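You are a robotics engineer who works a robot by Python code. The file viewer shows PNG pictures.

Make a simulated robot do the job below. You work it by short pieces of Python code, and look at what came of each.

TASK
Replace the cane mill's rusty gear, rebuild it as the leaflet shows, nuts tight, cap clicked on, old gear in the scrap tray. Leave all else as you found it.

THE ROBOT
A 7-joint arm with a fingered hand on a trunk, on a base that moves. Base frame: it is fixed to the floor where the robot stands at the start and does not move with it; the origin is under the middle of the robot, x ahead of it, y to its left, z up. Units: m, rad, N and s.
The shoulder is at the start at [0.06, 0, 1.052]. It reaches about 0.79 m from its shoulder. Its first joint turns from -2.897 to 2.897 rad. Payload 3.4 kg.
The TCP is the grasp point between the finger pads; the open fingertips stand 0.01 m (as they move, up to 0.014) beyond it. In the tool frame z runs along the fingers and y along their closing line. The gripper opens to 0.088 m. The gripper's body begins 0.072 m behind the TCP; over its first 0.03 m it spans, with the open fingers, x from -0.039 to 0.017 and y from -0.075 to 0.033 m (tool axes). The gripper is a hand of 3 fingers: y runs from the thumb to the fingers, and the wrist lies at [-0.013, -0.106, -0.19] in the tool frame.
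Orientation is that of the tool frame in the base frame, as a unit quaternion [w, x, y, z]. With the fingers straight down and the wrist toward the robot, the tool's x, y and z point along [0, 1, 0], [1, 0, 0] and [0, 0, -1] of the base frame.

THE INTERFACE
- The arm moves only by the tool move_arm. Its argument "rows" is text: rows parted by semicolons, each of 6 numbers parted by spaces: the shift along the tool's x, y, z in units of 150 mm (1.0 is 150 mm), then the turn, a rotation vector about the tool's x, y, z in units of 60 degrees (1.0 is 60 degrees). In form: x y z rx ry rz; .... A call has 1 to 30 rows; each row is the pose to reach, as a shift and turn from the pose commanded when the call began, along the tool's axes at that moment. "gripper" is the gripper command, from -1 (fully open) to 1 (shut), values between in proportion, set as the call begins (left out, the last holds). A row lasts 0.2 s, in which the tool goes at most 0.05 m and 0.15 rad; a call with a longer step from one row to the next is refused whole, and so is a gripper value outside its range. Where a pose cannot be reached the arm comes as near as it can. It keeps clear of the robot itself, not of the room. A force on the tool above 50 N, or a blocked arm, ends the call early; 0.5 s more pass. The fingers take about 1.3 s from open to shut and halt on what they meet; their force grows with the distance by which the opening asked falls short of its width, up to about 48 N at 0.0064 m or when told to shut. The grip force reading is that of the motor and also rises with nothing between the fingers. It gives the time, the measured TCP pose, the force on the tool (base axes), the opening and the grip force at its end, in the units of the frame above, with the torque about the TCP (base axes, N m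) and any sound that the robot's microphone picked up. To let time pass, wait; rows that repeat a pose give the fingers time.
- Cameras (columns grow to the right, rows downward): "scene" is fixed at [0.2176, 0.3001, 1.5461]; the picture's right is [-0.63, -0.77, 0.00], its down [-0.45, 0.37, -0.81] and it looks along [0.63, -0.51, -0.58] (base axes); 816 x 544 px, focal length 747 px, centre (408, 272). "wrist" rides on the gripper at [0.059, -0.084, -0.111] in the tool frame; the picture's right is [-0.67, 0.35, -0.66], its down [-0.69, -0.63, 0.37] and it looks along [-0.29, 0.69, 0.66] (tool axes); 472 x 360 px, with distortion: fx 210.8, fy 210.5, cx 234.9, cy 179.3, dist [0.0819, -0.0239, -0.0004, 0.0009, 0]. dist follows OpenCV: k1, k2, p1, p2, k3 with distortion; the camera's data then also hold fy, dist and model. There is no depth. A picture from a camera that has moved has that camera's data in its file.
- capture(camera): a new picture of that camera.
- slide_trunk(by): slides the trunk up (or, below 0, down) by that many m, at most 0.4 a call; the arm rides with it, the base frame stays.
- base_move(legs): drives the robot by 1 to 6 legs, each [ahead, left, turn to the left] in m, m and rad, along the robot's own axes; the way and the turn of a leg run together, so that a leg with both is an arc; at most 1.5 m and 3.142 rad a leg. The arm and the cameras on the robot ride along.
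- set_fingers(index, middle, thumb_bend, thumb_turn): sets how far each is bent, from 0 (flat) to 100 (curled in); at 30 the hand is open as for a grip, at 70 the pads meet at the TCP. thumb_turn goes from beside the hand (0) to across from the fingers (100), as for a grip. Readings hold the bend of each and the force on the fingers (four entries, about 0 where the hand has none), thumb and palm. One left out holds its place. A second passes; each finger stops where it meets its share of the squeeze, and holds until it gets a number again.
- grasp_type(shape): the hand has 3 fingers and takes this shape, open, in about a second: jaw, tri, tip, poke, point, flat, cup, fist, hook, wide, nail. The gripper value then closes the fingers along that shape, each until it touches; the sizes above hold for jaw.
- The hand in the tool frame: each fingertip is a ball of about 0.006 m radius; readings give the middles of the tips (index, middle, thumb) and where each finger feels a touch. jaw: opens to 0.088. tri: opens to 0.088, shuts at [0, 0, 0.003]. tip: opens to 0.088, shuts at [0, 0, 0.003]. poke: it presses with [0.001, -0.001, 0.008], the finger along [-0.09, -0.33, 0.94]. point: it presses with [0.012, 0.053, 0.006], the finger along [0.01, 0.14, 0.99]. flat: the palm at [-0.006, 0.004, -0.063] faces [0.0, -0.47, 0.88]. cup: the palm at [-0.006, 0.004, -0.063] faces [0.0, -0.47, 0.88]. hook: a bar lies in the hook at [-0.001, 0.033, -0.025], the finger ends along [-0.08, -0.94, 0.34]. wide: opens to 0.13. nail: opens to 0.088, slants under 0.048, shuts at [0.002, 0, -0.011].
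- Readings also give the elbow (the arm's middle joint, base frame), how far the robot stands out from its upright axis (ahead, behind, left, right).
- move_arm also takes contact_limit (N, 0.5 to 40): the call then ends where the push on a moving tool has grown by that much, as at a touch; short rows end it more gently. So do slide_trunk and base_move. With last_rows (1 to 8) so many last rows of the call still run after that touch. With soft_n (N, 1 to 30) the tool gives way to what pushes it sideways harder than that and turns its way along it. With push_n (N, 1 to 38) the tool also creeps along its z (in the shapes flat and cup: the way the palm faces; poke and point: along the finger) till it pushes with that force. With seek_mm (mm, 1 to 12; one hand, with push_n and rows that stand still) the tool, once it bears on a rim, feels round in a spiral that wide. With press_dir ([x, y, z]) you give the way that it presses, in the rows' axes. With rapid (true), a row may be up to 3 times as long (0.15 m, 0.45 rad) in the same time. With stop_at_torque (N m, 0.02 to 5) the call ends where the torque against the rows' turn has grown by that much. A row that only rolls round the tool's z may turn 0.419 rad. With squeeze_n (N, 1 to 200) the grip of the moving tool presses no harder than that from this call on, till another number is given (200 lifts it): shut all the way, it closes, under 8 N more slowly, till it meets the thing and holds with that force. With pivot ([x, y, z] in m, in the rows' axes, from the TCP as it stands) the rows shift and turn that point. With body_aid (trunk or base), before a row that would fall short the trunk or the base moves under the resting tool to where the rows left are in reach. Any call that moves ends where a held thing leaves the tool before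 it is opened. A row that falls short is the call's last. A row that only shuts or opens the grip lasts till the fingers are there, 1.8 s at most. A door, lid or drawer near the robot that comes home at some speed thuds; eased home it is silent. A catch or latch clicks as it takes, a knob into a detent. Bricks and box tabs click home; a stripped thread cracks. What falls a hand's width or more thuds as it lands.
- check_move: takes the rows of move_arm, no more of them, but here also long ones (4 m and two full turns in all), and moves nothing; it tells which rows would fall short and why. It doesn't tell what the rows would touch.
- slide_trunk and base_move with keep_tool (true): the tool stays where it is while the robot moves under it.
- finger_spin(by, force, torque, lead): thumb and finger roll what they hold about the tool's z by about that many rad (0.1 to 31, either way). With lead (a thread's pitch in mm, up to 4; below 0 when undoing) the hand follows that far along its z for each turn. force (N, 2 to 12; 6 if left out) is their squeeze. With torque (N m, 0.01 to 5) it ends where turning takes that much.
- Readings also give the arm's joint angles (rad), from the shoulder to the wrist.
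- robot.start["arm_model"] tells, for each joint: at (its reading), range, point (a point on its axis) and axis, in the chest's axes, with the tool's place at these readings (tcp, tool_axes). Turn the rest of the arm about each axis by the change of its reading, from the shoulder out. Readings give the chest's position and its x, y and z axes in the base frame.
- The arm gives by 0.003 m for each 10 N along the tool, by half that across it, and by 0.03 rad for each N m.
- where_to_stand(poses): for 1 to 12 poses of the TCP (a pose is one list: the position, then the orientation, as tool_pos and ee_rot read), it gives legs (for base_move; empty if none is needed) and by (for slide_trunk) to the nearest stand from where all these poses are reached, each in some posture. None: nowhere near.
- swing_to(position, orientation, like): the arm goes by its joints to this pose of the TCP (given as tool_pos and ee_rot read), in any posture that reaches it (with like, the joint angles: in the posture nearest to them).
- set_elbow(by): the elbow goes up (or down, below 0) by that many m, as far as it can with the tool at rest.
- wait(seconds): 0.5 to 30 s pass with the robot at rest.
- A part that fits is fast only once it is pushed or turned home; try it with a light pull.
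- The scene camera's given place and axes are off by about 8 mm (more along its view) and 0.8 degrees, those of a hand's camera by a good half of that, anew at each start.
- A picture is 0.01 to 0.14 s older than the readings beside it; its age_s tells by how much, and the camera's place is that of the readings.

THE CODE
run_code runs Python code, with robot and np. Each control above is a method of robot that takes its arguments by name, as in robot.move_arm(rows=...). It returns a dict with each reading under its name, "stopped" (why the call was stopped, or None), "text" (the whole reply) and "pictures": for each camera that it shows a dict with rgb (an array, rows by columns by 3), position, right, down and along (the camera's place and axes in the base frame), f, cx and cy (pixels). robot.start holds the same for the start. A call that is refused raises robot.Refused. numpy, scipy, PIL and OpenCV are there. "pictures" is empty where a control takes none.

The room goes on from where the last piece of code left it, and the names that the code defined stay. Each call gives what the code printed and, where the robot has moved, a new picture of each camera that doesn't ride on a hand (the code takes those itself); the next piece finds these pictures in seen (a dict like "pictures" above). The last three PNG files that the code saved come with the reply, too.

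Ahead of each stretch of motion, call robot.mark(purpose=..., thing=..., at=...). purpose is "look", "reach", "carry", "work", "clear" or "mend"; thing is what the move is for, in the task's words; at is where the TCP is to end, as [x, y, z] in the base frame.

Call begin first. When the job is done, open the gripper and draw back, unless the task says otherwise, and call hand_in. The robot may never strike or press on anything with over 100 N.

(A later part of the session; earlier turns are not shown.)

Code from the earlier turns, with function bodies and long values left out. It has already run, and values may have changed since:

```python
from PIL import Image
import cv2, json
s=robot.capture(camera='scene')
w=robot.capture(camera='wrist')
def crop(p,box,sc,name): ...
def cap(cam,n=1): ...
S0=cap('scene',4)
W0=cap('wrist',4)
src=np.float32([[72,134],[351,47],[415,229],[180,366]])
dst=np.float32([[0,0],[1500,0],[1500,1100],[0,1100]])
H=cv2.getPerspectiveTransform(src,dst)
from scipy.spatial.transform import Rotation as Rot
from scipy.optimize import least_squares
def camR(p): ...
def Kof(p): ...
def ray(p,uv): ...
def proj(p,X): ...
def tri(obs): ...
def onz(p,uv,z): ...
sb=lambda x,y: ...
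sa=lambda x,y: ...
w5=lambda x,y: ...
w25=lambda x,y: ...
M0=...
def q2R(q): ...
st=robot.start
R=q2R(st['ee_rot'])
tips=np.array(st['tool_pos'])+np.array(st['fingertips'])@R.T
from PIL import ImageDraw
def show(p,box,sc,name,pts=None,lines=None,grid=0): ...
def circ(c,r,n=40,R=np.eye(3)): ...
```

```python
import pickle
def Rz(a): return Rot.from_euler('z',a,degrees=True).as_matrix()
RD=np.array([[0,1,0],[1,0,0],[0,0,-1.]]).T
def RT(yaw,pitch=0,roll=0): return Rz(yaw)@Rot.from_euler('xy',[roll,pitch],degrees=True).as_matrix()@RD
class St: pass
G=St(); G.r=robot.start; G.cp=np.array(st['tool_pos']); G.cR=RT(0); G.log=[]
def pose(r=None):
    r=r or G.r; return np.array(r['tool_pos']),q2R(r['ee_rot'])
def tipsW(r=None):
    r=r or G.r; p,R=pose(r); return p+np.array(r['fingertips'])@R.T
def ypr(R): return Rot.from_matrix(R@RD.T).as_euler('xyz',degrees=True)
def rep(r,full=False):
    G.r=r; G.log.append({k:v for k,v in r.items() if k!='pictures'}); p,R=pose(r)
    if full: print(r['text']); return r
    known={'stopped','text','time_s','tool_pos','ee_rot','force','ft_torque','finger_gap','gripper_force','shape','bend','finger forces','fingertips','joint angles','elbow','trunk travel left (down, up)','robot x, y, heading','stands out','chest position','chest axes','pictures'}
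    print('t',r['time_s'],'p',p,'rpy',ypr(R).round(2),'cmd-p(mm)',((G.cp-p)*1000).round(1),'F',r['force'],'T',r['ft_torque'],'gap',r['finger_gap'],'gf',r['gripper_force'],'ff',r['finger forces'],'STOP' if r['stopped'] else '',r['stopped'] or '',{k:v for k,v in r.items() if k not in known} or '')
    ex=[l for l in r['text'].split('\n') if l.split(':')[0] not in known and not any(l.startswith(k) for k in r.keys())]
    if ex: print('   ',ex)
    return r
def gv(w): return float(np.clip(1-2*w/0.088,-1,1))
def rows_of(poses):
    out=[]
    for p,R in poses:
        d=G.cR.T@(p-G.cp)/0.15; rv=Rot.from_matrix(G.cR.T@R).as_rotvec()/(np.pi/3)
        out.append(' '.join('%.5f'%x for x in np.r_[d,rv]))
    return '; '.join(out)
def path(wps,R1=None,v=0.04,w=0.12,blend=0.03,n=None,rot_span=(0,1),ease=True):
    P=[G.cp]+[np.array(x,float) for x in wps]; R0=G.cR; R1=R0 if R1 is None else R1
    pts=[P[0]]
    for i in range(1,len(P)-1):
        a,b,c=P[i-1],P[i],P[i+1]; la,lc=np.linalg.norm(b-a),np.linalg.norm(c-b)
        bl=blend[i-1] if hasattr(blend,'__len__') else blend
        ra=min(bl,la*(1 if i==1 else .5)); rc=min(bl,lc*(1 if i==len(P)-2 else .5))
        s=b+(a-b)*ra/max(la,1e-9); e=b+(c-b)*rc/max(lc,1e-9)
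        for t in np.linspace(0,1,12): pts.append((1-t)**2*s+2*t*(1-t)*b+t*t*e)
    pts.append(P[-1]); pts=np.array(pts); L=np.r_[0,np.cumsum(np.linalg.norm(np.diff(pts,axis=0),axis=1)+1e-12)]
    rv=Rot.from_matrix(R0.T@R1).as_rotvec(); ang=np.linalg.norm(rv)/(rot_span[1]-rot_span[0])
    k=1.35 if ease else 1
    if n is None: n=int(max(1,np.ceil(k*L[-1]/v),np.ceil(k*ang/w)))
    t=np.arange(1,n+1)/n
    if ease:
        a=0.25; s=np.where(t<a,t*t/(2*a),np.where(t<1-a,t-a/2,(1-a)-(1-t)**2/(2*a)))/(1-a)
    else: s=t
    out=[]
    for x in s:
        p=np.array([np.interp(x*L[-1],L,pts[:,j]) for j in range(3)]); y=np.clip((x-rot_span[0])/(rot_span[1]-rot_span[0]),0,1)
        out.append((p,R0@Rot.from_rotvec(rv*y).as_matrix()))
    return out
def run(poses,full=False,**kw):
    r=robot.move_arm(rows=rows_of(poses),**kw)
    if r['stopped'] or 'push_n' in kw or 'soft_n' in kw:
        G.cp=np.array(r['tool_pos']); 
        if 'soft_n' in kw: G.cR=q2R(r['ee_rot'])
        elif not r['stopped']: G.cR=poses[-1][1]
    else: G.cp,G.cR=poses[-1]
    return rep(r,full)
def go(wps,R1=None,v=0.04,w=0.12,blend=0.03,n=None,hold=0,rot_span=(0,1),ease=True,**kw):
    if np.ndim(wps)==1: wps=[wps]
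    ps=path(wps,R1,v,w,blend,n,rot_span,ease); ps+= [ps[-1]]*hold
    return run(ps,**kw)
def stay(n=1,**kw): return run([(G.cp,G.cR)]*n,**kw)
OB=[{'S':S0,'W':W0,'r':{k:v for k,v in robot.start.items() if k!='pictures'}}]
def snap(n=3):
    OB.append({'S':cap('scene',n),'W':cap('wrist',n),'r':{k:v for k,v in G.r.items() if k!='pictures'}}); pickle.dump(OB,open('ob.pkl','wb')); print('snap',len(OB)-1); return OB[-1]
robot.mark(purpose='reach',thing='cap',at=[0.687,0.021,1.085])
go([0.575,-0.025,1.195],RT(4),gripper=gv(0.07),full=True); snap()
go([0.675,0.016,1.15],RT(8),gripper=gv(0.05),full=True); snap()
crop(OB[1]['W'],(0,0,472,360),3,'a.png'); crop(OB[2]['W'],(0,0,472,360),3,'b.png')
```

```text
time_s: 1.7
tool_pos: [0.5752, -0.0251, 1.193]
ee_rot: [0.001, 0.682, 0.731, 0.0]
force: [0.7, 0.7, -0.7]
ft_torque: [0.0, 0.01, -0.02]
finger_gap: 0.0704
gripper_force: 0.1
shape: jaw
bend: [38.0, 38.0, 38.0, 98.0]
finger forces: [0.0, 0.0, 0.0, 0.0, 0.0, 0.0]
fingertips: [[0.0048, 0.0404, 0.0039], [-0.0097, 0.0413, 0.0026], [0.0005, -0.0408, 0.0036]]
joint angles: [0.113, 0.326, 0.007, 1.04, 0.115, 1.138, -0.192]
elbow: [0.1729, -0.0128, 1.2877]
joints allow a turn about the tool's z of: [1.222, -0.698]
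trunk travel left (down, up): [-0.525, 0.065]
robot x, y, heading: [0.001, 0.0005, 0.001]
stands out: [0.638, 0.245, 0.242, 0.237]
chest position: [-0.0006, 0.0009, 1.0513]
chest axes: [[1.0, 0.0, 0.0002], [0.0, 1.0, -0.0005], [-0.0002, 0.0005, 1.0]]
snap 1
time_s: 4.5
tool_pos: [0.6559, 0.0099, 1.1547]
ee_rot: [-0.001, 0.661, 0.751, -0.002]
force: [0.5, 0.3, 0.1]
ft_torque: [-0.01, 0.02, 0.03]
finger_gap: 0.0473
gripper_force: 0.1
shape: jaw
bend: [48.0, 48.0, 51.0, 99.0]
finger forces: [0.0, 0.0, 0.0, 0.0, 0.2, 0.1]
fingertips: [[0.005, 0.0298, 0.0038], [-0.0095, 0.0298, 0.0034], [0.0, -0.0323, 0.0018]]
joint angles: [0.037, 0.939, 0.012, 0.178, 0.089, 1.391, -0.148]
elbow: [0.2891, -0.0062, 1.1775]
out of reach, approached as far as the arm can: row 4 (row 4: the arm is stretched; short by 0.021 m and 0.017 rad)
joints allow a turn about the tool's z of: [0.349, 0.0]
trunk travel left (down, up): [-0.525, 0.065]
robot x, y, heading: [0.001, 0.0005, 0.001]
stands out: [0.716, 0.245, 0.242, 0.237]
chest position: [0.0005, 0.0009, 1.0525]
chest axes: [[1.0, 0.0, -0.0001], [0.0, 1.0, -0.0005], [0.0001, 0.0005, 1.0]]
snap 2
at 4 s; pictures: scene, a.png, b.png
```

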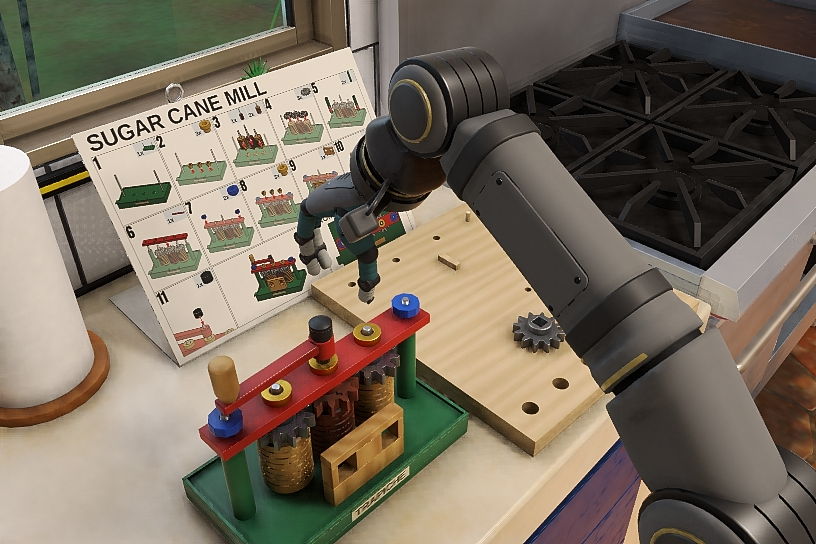

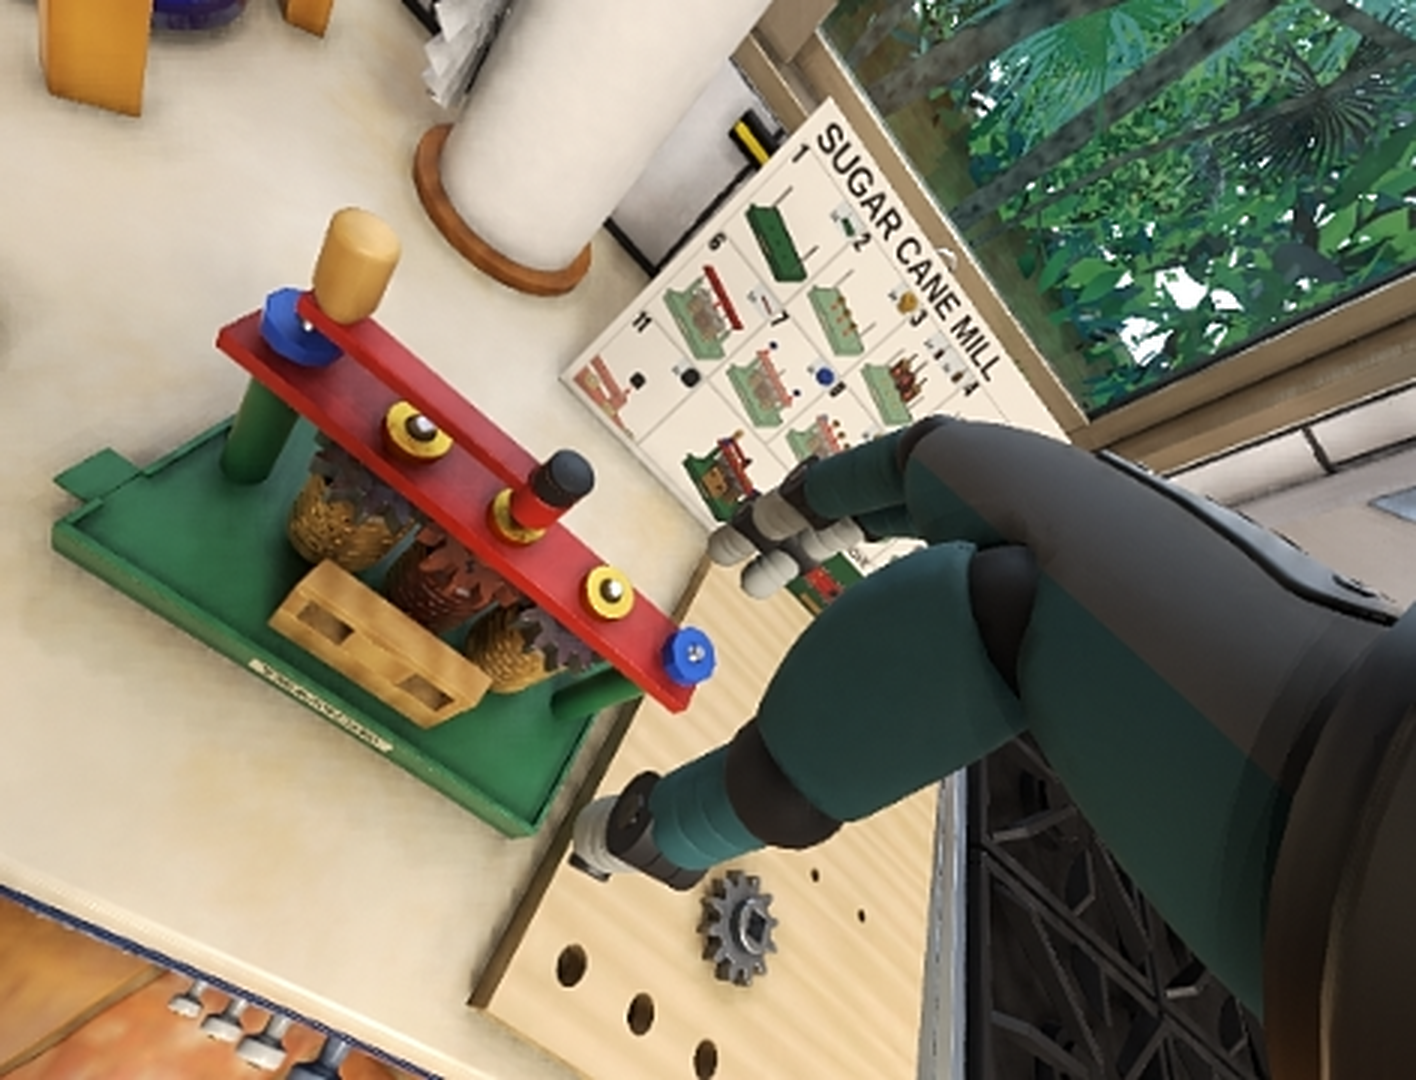

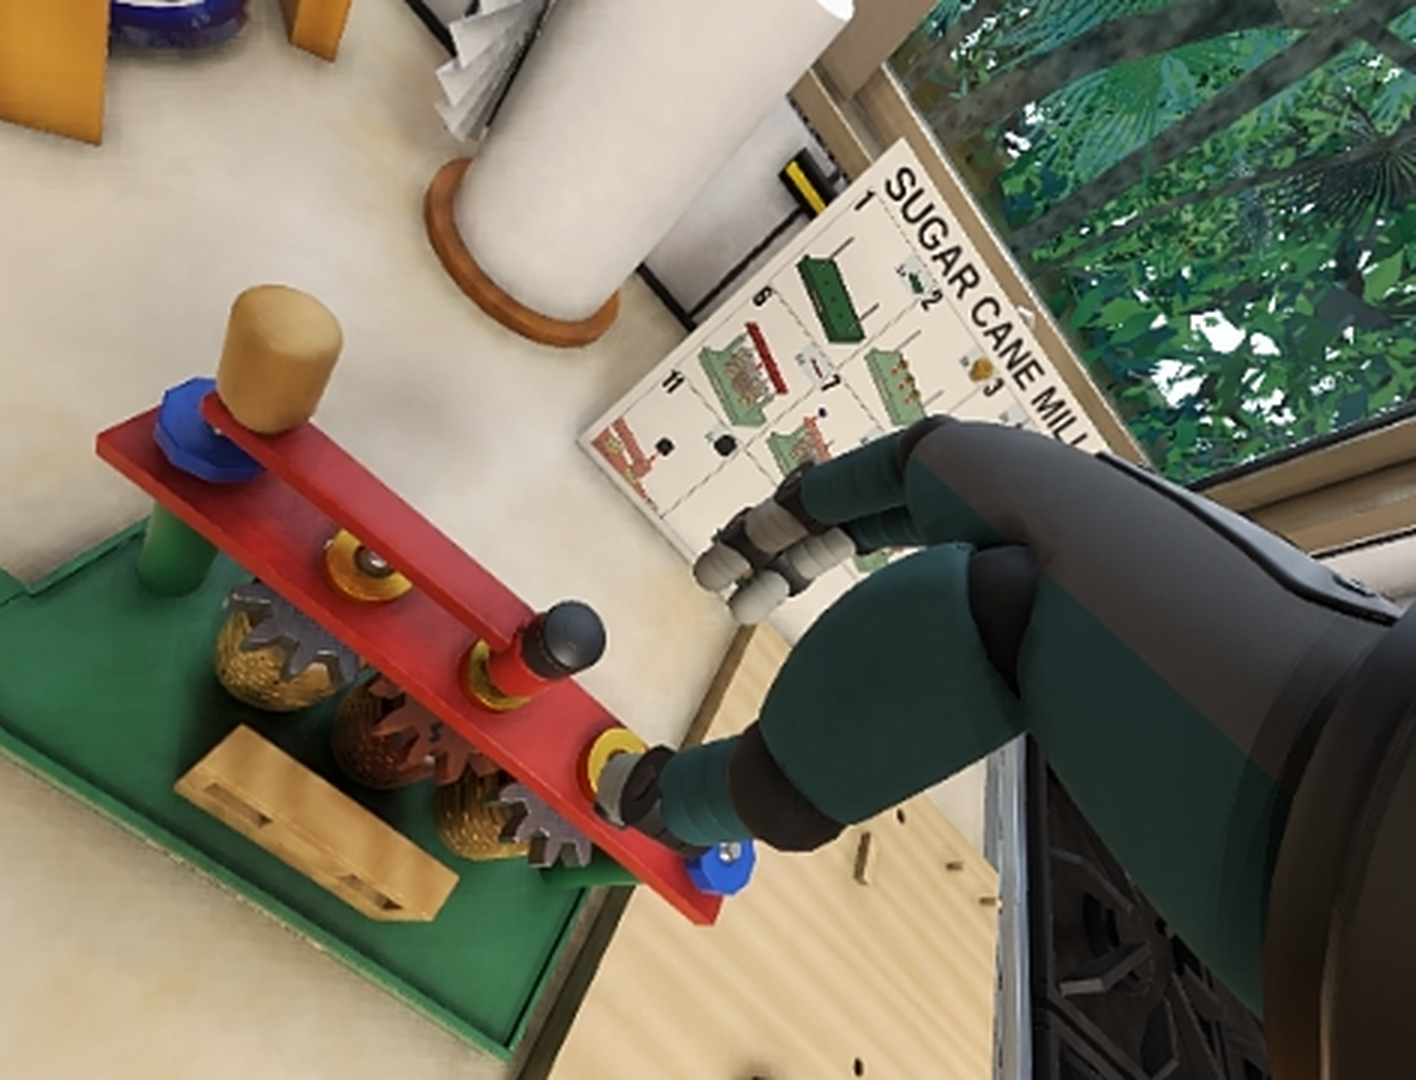

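```python
G.cp,_=pose(); G.cR=RT(7.3)
W1,W2=OB[1]['W'],OB[2]['W']; w3=lambda x,y:(x/3,y/3)
print('edge',[onz(S0,uv,0.905) for uv in [(710,307),(660,370),(600,440),(530,530)]],[onz(W0,w25(*uv),0.905) for uv in [(0,440),(200,540),(400,650)]])
print('knob',tri([(W0,w25(328,706)),(W1,w3(318,1085))]),tri([(W0,w25(280,716)),(W1,w3(262,1056))]),tri([(W0,w25(207,730)),(W1,w3(186,1005))]))
print('oven handle',tri([(S0,(735,372)),(W0,w25(660,860))]))
print('tray',[onz(W0,w5(*uv),0.925) for uv in [(170,335),(0,172),(0,385)]])
AM=robot.start['arm_model']; A_at=np.array(AM['at']); A_p=np.array(AM['point']); A_ax=np.array(AM['axis']); A_ax/=np.linalg.norm(A_ax,axis=1)[:,None]; A_rng=np.array(AM['range'])
def fk(q):
    R=np.eye(3); t=np.zeros(3); pts=[]
    for i in range(7):
        pts.append(R@A_p[i]+t)
        Ri=Rot.from_rotvec(A_ax[i]*(q[i]-A_at[i])).as_matrix(); ti=A_p[i]-Ri@A_p[i]
        t=R@ti+t; R=R@Ri
    return R@np.array(AM['tcp'])+t, R@np.array(AM['tool_axes']).T, np.array(pts)
print(fk(G.r['joint angles'])[0]+G.r['chest position'],G.r['tool_pos'])
def ik(p,R,ch,hd=0,q0=None):
    q0=A_at if q0 is None else q0; Rh=Rz(hd); pl=Rh.T@(np.array(p)-ch); Rl=Rh.T@R
    def f(q):
        a,b,_=fk(q); return np.r_[(a-pl)*10,Rot.from_matrix(b@Rl.T).as_rotvec(),0.003*q[2]]
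    s=least_squares(f,np.clip(q0,A_rng[:,0]+.01,A_rng[:,1]-.01),bounds=(A_rng[:,0],A_rng[:,1])); return s.x,np.linalg.norm(s.fun[:6])
T=[([.69,.02,1.16],8),([.69,.02,1.01],8),([.672,.135,1.05],8),([.672,.135,1.05],50),([.705,-.096,1.05],-30),([.587,-.185,.93],8),([.59,-.3,.93],8),([.67,-.26,.93],0),([.67,-.26,.93],-40),([.8,-.3,.93],8),([.72,-.35,.93],8),([.6,.36,.95],20)]
for ch in ([.17,-.05,1.052],[.17,-.08,1.052],[.14,-.05,1.052]):
    print(ch)
    for p,y in T:
        q,e=ik(p,RT(y),np.array(ch)); print(p,y,q.round(2),round(e,3))
print(robot.where_to_stand(poses=[list(p)+list(np.roll(Rot.from_matrix(RT(y)).as_quat(),1)) for p,y in T])['text'])
```

```text
edge [array([ 0.5808, -0.5358,  0.905 ]), array([ 0.5487, -0.3757,  0.905 ]), array([ 0.523 , -0.2275,  0.905 ]), array([ 0.4921, -0.0809,  0.905 ])] [array([0.4731, 0.12  , 0.905 ]), array([0.489, 0.01 , 0.905]), array([ 0.5064, -0.1466,  0.905 ])]
knob (array([ 0.4902, -0.1759,  0.7131]), [np.float64(0.7), np.float64(0.7)]) (array([ 0.4873, -0.1749,  0.5616]), [np.float64(0.6), np.float64(0.6)]) (array([ 0.4888, -0.1802,  0.1164]), [np.float64(1.4), np.float64(1.4)])
oven handle (array([ 0.5506, -0.6253,  0.7525]), [np.float64(3.1), np.float64(3.1)])
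tray [array([0.633 , 0.2373, 0.925 ]), array([0.6367, 0.2984, 0.925 ]), array([0.5792, 0.2356, 0.925 ])]
[0.6578 0.009  1.1554] [0.6559, 0.0099, 1.1547]
[0.17, -0.05, 1.052]
[0.69, 0.02, 1.16] 8 [-0.12  0.06  0.    1.5   0.01  0.94 -0.02] 0.0
[0.69, 0.02, 1.01] 8 [-0.12  0.12  0.    1.91  0.02  0.47 -0.04] 0.0
[0.672, 0.135, 1.05] 8 [-0.44  0.13  0.    1.76 -0.3   0.64  0.48] 0.0
[0.672, 0.135, 1.05] 50 [-0.25  0.21  0.    1.66  0.52  0.79 -0.91] 0.0
[0.705, -0.096, 1.05] -30 [ 0.01  0.14  0.    1.75 -0.46  0.72  0.78] 0.0
[0.587, -0.185, 0.93] 8 [ 0.57  0.07 -0.    2.26  0.98  0.49 -1.52] 0.0
[0.59, -0.3, 0.93] 8 [ 0.82  0.32  0.    1.93  0.89  0.69 -1.61] 0.0
[0.67, -0.26, 0.93] 0 [ 0.59  0.4  -0.    1.82  0.78  0.49 -1.21] 0.0
[0.67, -0.26, 0.93] -40 [ 0.41  0.33 -0.    1.91 -0.58  0.32  0.79] 0.0
[0.8, -0.3, 0.93] 8 [ 0.54  0.97 -0.    0.88  0.53  0.84 -0.94] 0.0
[0.72, -0.35, 0.93] 8 [ 0.7   0.78 -0.    1.2   0.67  0.81 -1.23] 0.0
[0.6, 0.36, 0.95] 20 [-0.92  0.55 -0.    1.52 -0.61  0.6   1.  ] 0.0
[0.17, -0.08, 1.052]
[0.69, 0.02, 1.16] 8 [-0.2   0.08  0.    1.48 -0.05  0.95  0.08] 0.0
[0.69, 0.02, 1.01] 8 [-0.2   0.14  0.    1.89 -0.08  0.47  0.13] 0.0
[0.672, 0.135, 1.05] 8 [-0.51  0.18  0.    1.7  -0.35  0.68  0.58] 0.0
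[0.672, 0.135, 1.05] 50 [-0.32  0.24  0.    1.62  0.47  0.77 -0.81] 0.0
[0.705, -0.096, 1.05] -30 [-0.07  0.15  0.    1.74 -0.51  0.76  0.88] 0.0
[0.587, -0.185, 0.93] 8 [ 0.48  0.02 -0.    2.32  0.99  0.43 -1.46] 0.0
[0.59, -0.3, 0.93] 8 [ 0.77  0.25 -0.    2.03  0.92  0.64 -1.6 ] 0.0
[0.67, -0.26, 0.93] 0 [ 0.52  0.34 -0.    1.9   0.78  0.44 -1.16] 0.0
[0.67, -0.26, 0.93] -40 [ 0.33  0.3  -0.    1.96 -0.7   0.34  0.96] 0.0
[0.8, -0.3, 0.93] 8 [ 0.49  0.88 -0.    1.02  0.54  0.76 -0.93] 0.0
[0.72, -0.35, 0.93] 8 [ 0.66  0.7  -0.    1.34  0.69  0.74 -1.23] 0.0
[0.6, 0.36, 0.95] 20 [-0.96  0.64  0.    1.37 -0.59  0.67  1.  ] 0.0
[0.14, -0.05, 1.052]
[0.69, 0.02, 1.16] 8 [-0.11  0.18  0.    1.35  0.02  0.97 -0.03] 0.0
[0.69, 0.02, 1.01] 8 [-0.11  0.23  0.    1.77  0.03  0.49 -0.05] 0.0
[0.672, 0.135, 1.05] 8 [-0.41  0.23  0.    1.63 -0.26  0.66  0.42] 0.0
[0.672, 0.135, 1.05] 50 [-0.23  0.32  0.    1.51  0.51  0.83 -0.9 ] 0.0
[0.705, -0.096, 1.05] -30 [ 0.01  0.25  0.    1.6  -0.45  0.75  0.76] 0.0
[0.587, -0.185, 0.93] 8 [ 0.52  0.15 -0.    2.16  0.94  0.47 -1.44] 0.0
[0.59, -0.3, 0.93] 8 [ 0.77  0.39 -0.    1.83  0.86  0.68 -1.53] 0.0
[0.67, -0.26, 0.93] 0 [ 0.55  0.48 -0.    1.69  0.71  0.5  -1.1 ] 0.0
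[0.67, -0.26, 0.93] -40 [ 0.38  0.42 -0.    1.78 -0.55  0.37  0.78] 0.0
[0.8, -0.3, 0.93] 8 [ 0.51  1.21  0.    0.44  0.45  0.99 -0.8 ] 0.0
[0.72, -0.35, 0.93] 8 [ 0.67  0.89 -0.    1.01  0.61  0.86 -1.12] 0.0
[0.6, 0.36, 0.95] 20 [-0.87  0.62  0.    1.4  -0.55  0.61  0.9 ] 0.0
legs: [[0.15, -0.15, 0.0], [0.0, 0.0, 0.262]]
by: 0.0
at 4 s; pictures: scene
```

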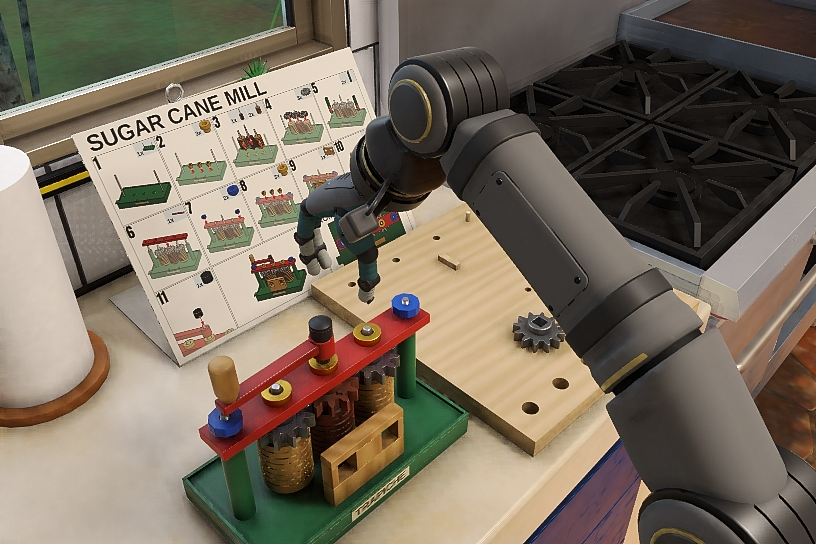

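```python
robot.mark(purpose='reach',thing='cap',at=[0.687,0.021,1.085])
r=robot.base_move(legs=[[0.16,-0.07,0.0]],keep_tool=True); G.cp,G.cR=pose(r); rep(r,True); snap()
crop(OB[3]['W'],(0,0,472,360),3,'a.png')
```

```text
time_s: 5.4
tool_pos: [0.6571, 0.0094, 1.1564]
ee_rot: [-0.001, 0.66, 0.751, -0.001]
force: [-0.3, -0.7, 0.3]
ft_torque: [-0.01, -0.01, 0.02]
finger_gap: 0.0473
gripper_force: 0.0
shape: jaw
bend: [48.0, 48.0, 51.0, 99.0]
finger forces: [0.0, 0.0, 0.0, 0.1, 0.0, 0.0]
fingertips: [[0.005, 0.0298, 0.0038], [-0.0095, 0.0298, 0.0034], [0.0, -0.0323, 0.0018]]
joint angles: [0.033, 1.005, 0.01, 0.047, 0.087, 1.452, -0.141]
elbow: [0.3025, -0.01, 1.163]
trunk travel left (down, up): [-0.526, 0.064]
robot x, y, heading: [0.0021, -0.0, -0.0]
stands out: [0.713, 0.245, 0.242, 0.237]
chest position: [0.0037, -0.0011, 1.0512]
chest axes: [[1.0, 0.0, 0.0], [0.0, 1.0, -0.0005], [0.0, 0.0005, 1.0]]
cut short: leg 1
snap 3
at 5 s; pictures: scene, a.png
```

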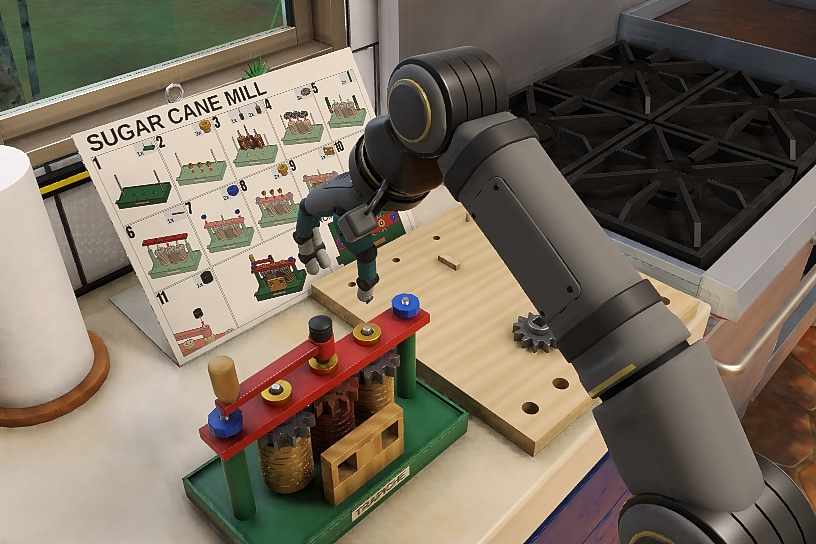

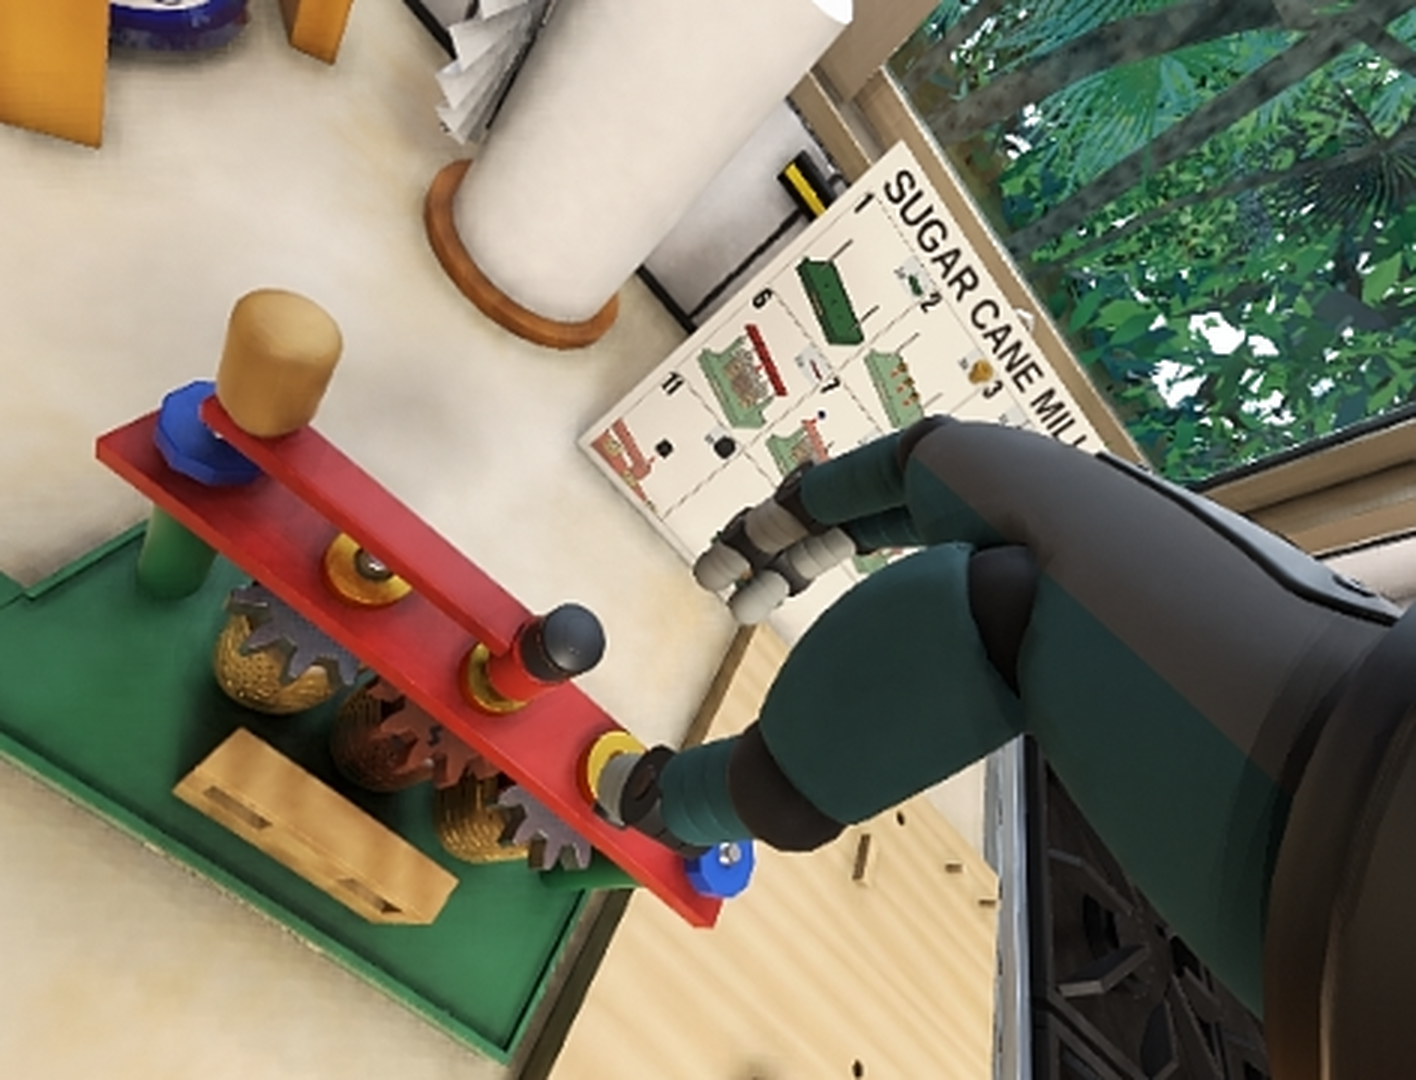

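```python
print(robot.check_move(rows='0 0 0 0 0 0')['text'])
robot.mark(purpose='mend',thing='cap',at=[0.62,0.005,1.156])
go([0.615,0.005,1.156],RT(8))
r=robot.base_move(legs=[[0.16,-0.07,0.0]],keep_tool=True); rep(r,True); snap()
crop(OB[-1]['W'],(0,0,472,360),3,'a.png')
```

```text
every row is in reach
fingertips at the last pose, as now bent (base frame): [[0.687, 0.019, 1.152], [0.688, 0.005, 1.153], [0.626, 0.006, 1.154]]
t 5.9 p [0.6568 0.0095 1.1564] rpy [0.01 0.16 7.38] cmd-p(mm) [-41.8  -4.5  -0.4] F [-0.4, -0.5, 0.0] T [0.0, 0.0, -0.01] gap 0.0473 gf 0.1 ff [0.0, 0.0, 0.1, 0.0, 0.0, 0.0]   {'out of reach, approached as far as the arm can': 'row 1 (row 1: joint 4 at its end (1 is at the shoulder); short by 0.02 m and 0.0 rad)', "joints allow a turn about the tool's z of": [0.0, 0.0]}
time_s: 6.8
tool_pos: [0.6573, 0.0085, 1.1571]
ee_rot: [-0.001, 0.66, 0.751, -0.002]
force: [-0.5, 0.2, 0.2]
ft_torque: [0.03, -0.01, 0.03]
finger_gap: 0.0473
gripper_force: 0.0
shape: jaw
bend: [48.0, 48.0, 51.0, 99.0]
finger forces: [0.0, 0.0, 0.0, 0.0, 0.0, 0.0]
fingertips: [[0.005, 0.0298, 0.0038], [-0.0095, 0.0298, 0.0034], [0.0, -0.0323, 0.0018]]
joint angles: [0.033, 1.014, 0.01, 0.026, 0.087, 1.47, -0.14]
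elbow: [0.3031, -0.0113, 1.1587]
trunk travel left (down, up): [-0.526, 0.064]
robot x, y, heading: [0.0059, -0.003, 0.004]
stands out: [0.711, 0.245, 0.242, 0.239]
chest position: [0.0057, -0.0015, 1.0519]
chest axes: [[1.0, 0.0, 0.0], [0.0, 1.0, -0.0006], [0.0, 0.0006, 1.0]]
cut short: leg 1
snap 4
at 7 s; pictures: scene, a.png
```

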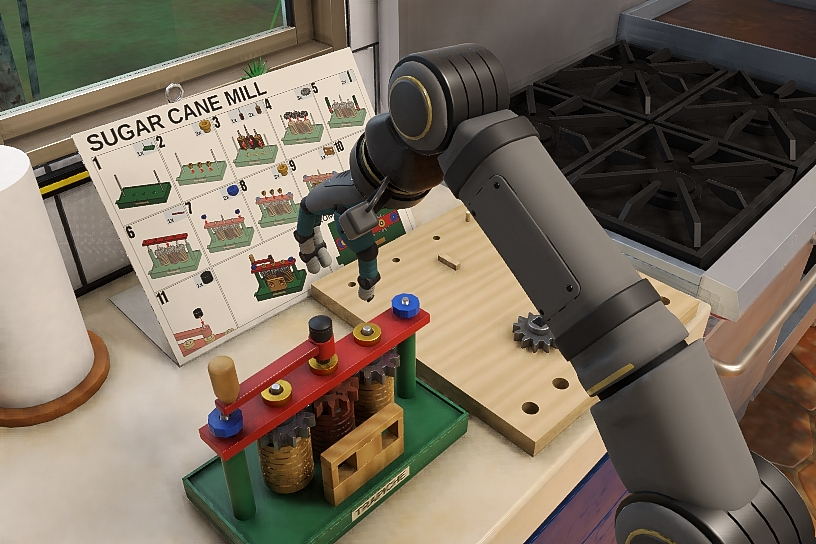

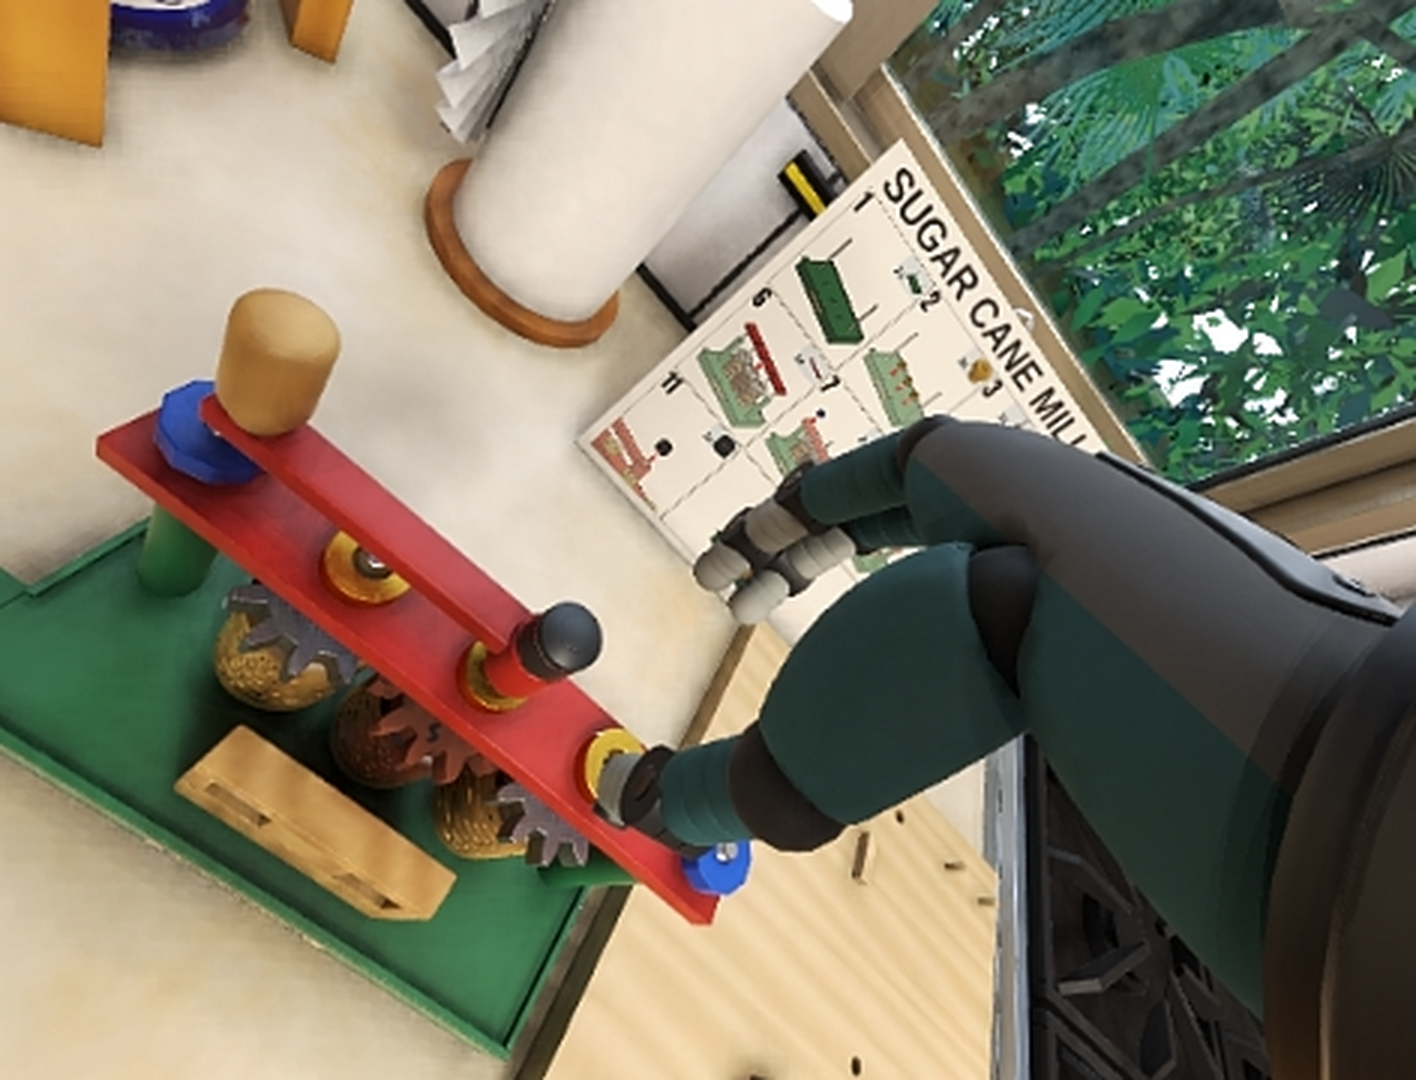

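```python
ch=np.array(G.r['chest position']); q0=np.array(G.r['joint angles'])
q1,e=ik([0.62,0.005,1.165],RT(8),ch); print(q1,e)
print(np.array([fk(q0+(q1-q0)*t)[0]+ch for t in np.linspace(0,1,7)]))
def quat(R): return [float(x) for x in np.roll(Rot.from_matrix(R).as_quat(),1)]
r=robot.swing_to(position=[0.62,0.005,1.165],orientation=quat(RT(8)),like=[float(x) for x in q1]); G.cp=np.array([0.62,0.005,1.165]); G.cR=RT(8); rep(r,True)
if r['joint angles'][3]>0.4:
    r=robot.base_move(legs=[[0.155,-0.067,0.0]],keep_tool=True); rep(r,True); snap()
    crop(OB[-1]['W'],(0,0,472,360),3,'a.png')
```

```text
[ 0.0448  0.4818  0.      0.9138  0.123   1.1108 -0.203 ] 1.1650663227592123e-10
[[0.6578 0.008  1.1567]
 [0.6579 0.0078 1.1625]
 [0.6554 0.0075 1.1666]
 [0.6503 0.007  1.169 ]
 [0.6426 0.0064 1.1695]
 [0.6325 0.0058 1.1682]
 [0.62   0.005  1.165 ]]
time_s: 8.6
tool_pos: [0.6206, 0.0059, 1.1642]
ee_rot: [-0.002, 0.657, 0.754, -0.001]
force: [0.2, -0.1, 0.1]
ft_torque: [0.03, 0.01, 0.0]
finger_gap: 0.0473
gripper_force: 0.0
shape: jaw
bend: [48.0, 48.0, 50.0, 99.0]
finger forces: [0.1, 0.0, 0.0, 0.0, 0.1, 0.1]
fingertips: [[0.005, 0.0298, 0.0038], [-0.0095, 0.0298, 0.0034], [0.0, -0.0323, 0.0018]]
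joint angles: [0.051, 0.492, 0.01, 0.901, 0.115, 1.117, -0.199]
elbow: [0.2168, -0.0098, 1.2661]
trunk travel left (down, up): [-0.526, 0.064]
robot x, y, heading: [0.0059, -0.003, 0.004]
stands out: [0.674, 0.245, 0.242, 0.239]
chest position: [0.0045, -0.0019, 1.0523]
chest axes: [[1.0, 0.0, 0.0], [0.0, 1.0, -0.0005], [0.0, 0.0005, 1.0]]
time_s: 12.6
tool_pos: [0.6203, 0.0057, 1.164]
ee_rot: [0.001, 0.656, 0.754, 0.0]
force: [-0.3, 0.2, 0.1]
ft_torque: [-0.01, -0.04, 0.01]
finger_gap: 0.0473
gripper_force: 0.1
shape: jaw
bend: [48.0, 48.0, 50.0, 99.0]
finger forces: [0.1, 0.0, 0.0, 0.0, 0.0, 0.0]
fingertips: [[0.005, 0.0298, 0.0038], [-0.0095, 0.0298, 0.0034], [0.0, -0.0323, 0.0018]]
joint angles: [-0.063, -0.169, 0.082, 1.724, 0.009, 0.941, 0.005]
elbow: [0.2111, -0.0666, 1.3158]
trunk travel left (down, up): [-0.527, 0.063]
robot x, y, heading: [0.1621, -0.0678, -0.002]
stands out: [0.518, 0.274, 0.268, 0.268]
chest position: [0.1599, -0.0682, 1.0551]
chest axes: [[1.0, -0.0015, 0.0006], [0.0015, 1.0, -0.0007], [-0.0006, 0.0007, 1.0]]
snap 5
at 13 s; pictures: scene, a.png
```

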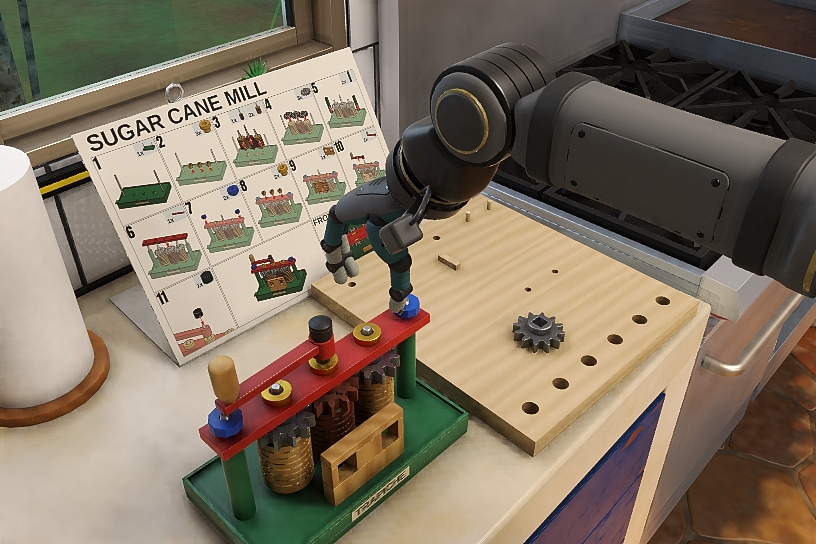

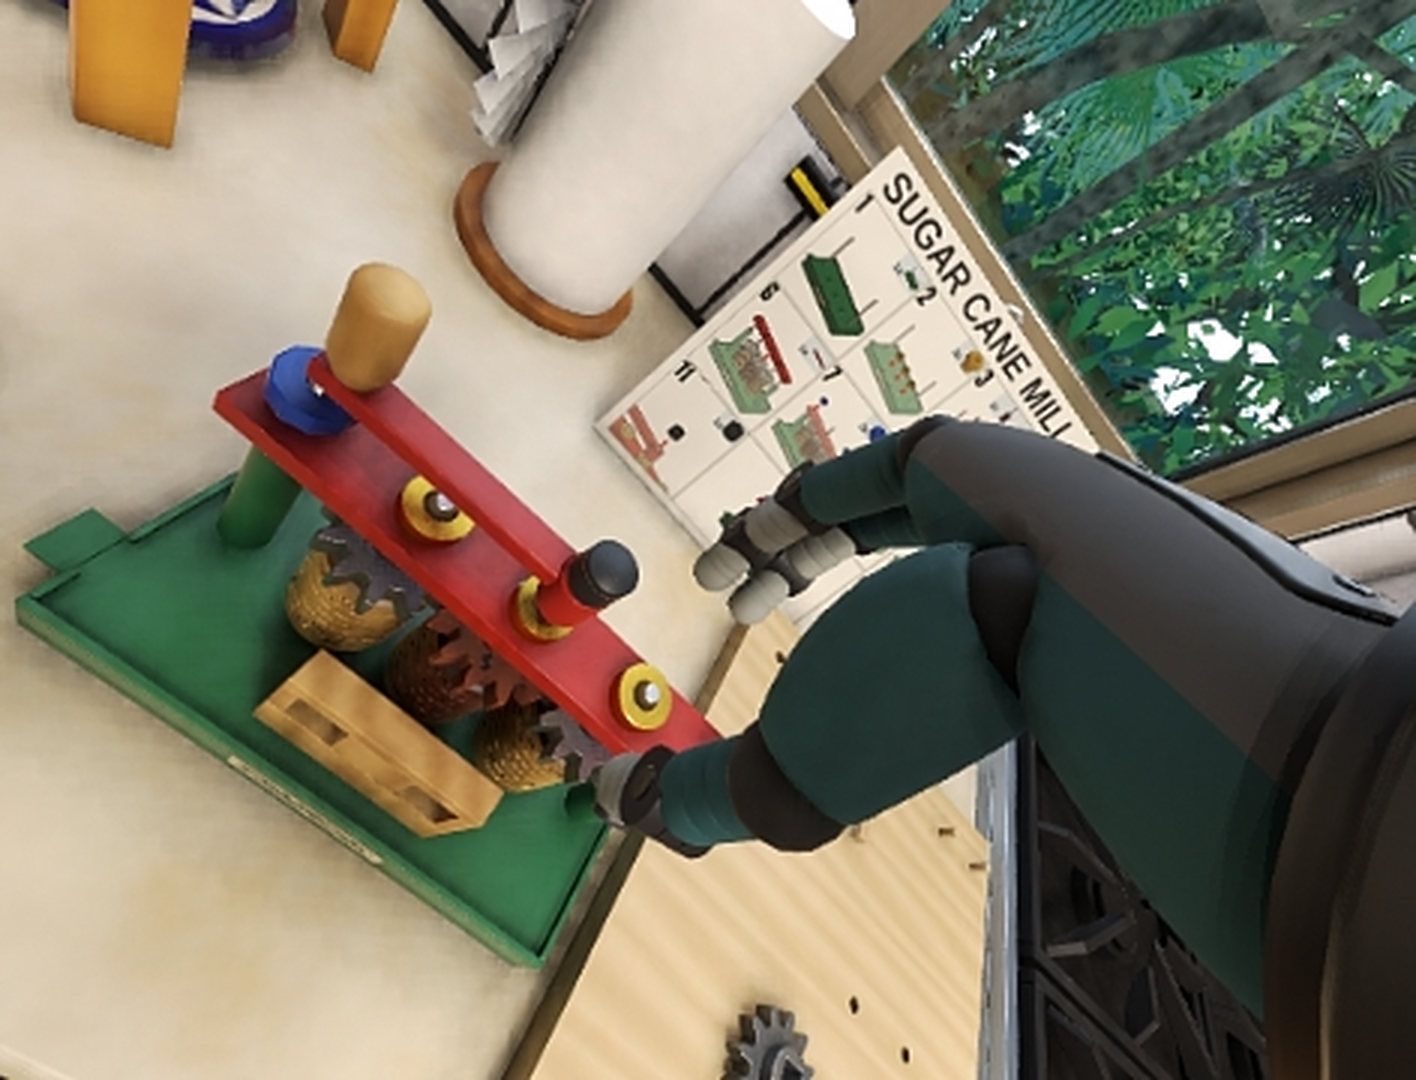

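```python
W5=OB[5]['W']; S5=OB[5]['S']
for i in (0,1,2,5):
    p,R=pose(OB[i]['r']); W=OB[i]['W']; print(R.T@(W['position']-p), Rot.from_matrix(R.T@camR(W)).as_rotvec(), OB[i]['S']['position'])
def mosaic(items,name,cols=4,half=14,sc=12):
    # items: (pic,uv,label[,lines])
    n=len(items); s=2*half*sc; M=Image.new('RGB',(cols*s,((n+cols-1)//cols)*s))
    for i,it in enumerate(items):
        p,uv,lab=it[:3]; x0,y0=int(round(uv[0]))-half,int(round(uv[1]))-half
        im=show(p,(x0,y0,x0+2*half,y0+2*half),sc,None,lines=it[3] if len(it)>3 else None); d=ImageDraw.Draw(im); x,y=(uv[0]-x0)*sc,(uv[1]-y0)*sc
        d.line([x-5,y,x+5,y],fill=(255,0,255)); d.line([x,y-5,x,y+5],fill=(255,0,255)); d.text((3,3),lab,fill=(255,255,0))
        M.paste(im,((i%cols)*s,(i//cols)*s))
    M.save(name)
PT={k:{('S',0):a,('W',0):b} for k,(a,b) in M0.items() if k not in('feedTL',)}
def add(view,f,**kw):
    for k,v in kw.items(): PT.setdefault(k,{})[view]=f(*v)
add(('W',1),w3,studR=(698,655),shaftR=(613,590),cap=(571,473),shaftL=(424,427),handle=(365,236),barNL=(218,331),baseNRb=(510,838),h1=(571,965),h2=(640,1014),leafTL=(830,97),feedBL=(268,623),leafBL=(560,378),sh1=(815,875),sh2=(861,916),ic11=(690,377),ic7=(825,376),feedTL=(328,560))
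add(('W',2),w3,studR=(732,851),cap=(575,635),handle=(290,325),barNL=(96,436),leafTL=(905,138),feedBL=(174,790),leafBL=(577,440),sh1=(858,1067),ic11=(724,445),feedTL=(243,725),boardFL=(757,625))
add(('W',5),w3,shaftR=(651,692),cap=(612,567),shaftL=(441,502),handle=(388,296),barNL=(215,392),baseNRb=(512,963),leafTL=(901,146),feedBL=(253,714),leafBL=(595,425),sh1=(854,1004),sh2=(906,1054),ic11=(733,430),feedTL=(321,651))
add(('S',0),sa,sh1=(775,372),sh2=(867,311)); add(('S',0),sb,feedTL=(606,740),ic11=(148,28)); add(('W',0),w5,feedTL=(651,643),ic11=(1107,463),leafBL=(915,475))
add(('S',0),lambda x,y:(60+x/3.5,40+y/3.5),ic7=(604,526),leafBL=(415,1143))
p,R=pose(OB[0]['r']); WT0=R.T@(W0['position']-p); WR0=R.T@camR(W0)
Ws=[]; 
for o in OB:
    p,R=pose(o['r']); Ws.append((R.T@(o['W']['position']-p),R.T@camR(o['W'])))
WT0=np.mean([a for a,b in Ws],0); WR0=Rot.from_matrix([b for a,b in Ws]).mean().as_matrix()
CAL=np.zeros(12)
def mk(p,pos,R):
    q=dict(p); q['position']=pos; q['right'],q['down'],q['along']=R.T; return q
def view(kind,i,cal=None,dv=None):
    cal=CAL if cal is None else cal; o=OB[i]
    if kind=='S': return mk(o['S'],np.array(S0['position'])+cal[:3],Rot.from_rotvec(cal[3:6]).as_matrix()@camR(S0))
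    p,R=pose(o['r'])
    if dv is not None: p=p+dv[:3]; R=Rot.from_rotvec(dv[3:]).as_matrix()@R
    return mk(o['W'],p+R@(WT0+cal[6:9]),R@Rot.from_rotvec(cal[9:12]).as_matrix()@WR0)
names=list(PT); X0=np.array([tri([(view(*v),uv) for v,uv in PT[k].items()])[0] for k in names])
TIP=[('S',0,0,(510+247/7,200+443/7)),('S',0,2,(510+1065/7,200+885/7)),('W',0,0,(160+518/6,130+272/6)),('W',0,1,(160+580/6,130+337/6)),('W',0,2,(160+208/6,130+1015/6)),('W',2,0,w3(718,569)),('W',2,1,w3(752,600))]
vs=[0,1,2,5]
def res(x,pr=False):
    cal=x[:12]; dv=x[12:36].reshape(4,6); X=x[36:].reshape(-1,3); out=[]
    V={('S',0):view('S',0,cal)}; V.update({('W',i):view('W',i,cal,dv[j]) for j,i in enumerate(vs)})
    for k,P in zip(names,X):
        for v,uv in PT[k].items():
            e=proj(V[v],P)[0]-uv; out+=list(e/0.5)
            if pr and np.linalg.norm(e)>1: print(k,v,e)
    for c,i,j,uv in TIP:
        e=proj(view(c,i,cal),tipsW(OB[i]['r'])[j])[0]-uv; out+=list(e/1.2)
        if pr: print('tip',c,i,j,e)
    out+=list(cal/np.r_[[.006]*3,[.01]*3,[.003]*3,[.006]*3]); out+=list((dv/np.r_[[.0004]*3,[.002]*3]).ravel())
    return np.array(out)
s=least_squares(res,np.r_[CAL,np.zeros(24),X0.ravel()],loss='soft_l1',x_scale=0.001); res(s.x,True); CAL=s.x[:12]; print(CAL); print(s.x[12:36].reshape(4,6))
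XP=dict(zip(names,s.x[36:].reshape(-1,3)))
for k in XP: print(k,XP[k])
```

```text
[ 0.0593 -0.0845 -0.1089] [-0.7302  0.8185  2.2802] [0.2176 0.3001 1.5461]
[ 0.0575 -0.0848 -0.1109] [-0.7238  0.8171  2.2826] [0.2176 0.3001 1.5461]
[ 0.0566 -0.0846 -0.1111] [-0.7237  0.8188  2.2823] [0.2176 0.3001 1.5461]
[ 0.0571 -0.0862 -0.1114] [-0.7283  0.8169  2.2844] [0.2176 0.3001 1.5461]
cap ('W', 0) [ 1.0147 -0.4882]
boardFL ('W', 2) [ 0.6177 -2.0853]
tip S 0 0 [ 1.0163 -1.9478]
tip S 0 2 [ 0.5703 -1.0321]
tip W 0 0 [ 0.4458 -0.2341]
tip W 0 1 [-0.8497 -0.7745]
tip W 0 2 [ 0.0551 -4.9939]
tip W 2 0 [-2.3795  0.8706]
tip W 2 1 [-1.683   2.2245]
[-0.003  -0.0055 -0.0002  0.0049  0.0124  0.003   0.0025  0.0015 -0.0011  0.0036  0.001  -0.0055]
[[-0.     -0.0001  0.     -0.0003 -0.0012 -0.0003]
 [ 0.0002  0.0004  0.0006  0.0005  0.0002  0.0005]
 [ 0.0001 -0.     -0.0002 -0.0001 -0.0006  0.0016]
 [-0.0003 -0.0008  0.0001 -0.0002  0.0027 -0.0012]]
studR [ 0.6861 -0.088   1.0629]
shaftR [ 0.6803 -0.0334  1.0567]
cap [0.6735 0.0236 1.0993]
shaftL [0.6674 0.0796 1.0563]
handle [0.6607 0.1279 1.1186]
barNL [0.6397 0.1492 1.0432]
baseNRb [ 0.6153 -0.1199  0.901 ]
boardFL [ 0.9339 -0.1222  0.917 ]
h1 [ 0.5805 -0.1833  0.9251]
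h2 [ 0.5846 -0.2381  0.9264]
h5 [ 0.5949 -0.3988  0.9322]
rh1 [ 0.8968 -0.1639  0.9215]
leafTL [1.0693 0.0971 1.1611]
leafTR [ 1.0951 -0.3161  1.1641]
feedBL [0.6086 0.0626 0.9284]
leafBL [0.9247 0.0847 0.8942]
sh1 [ 0.7326 -0.3392  0.9267]
sh2 [ 0.7383 -0.4001  0.9254]
ic11 [0.9632 0.0118 0.9773]
ic7 [ 1.0172 -0.0649  1.0515]
feedTL [0.624  0.0644 0.9912]
at 13 s; pictures: none, as the robot has not moved
```

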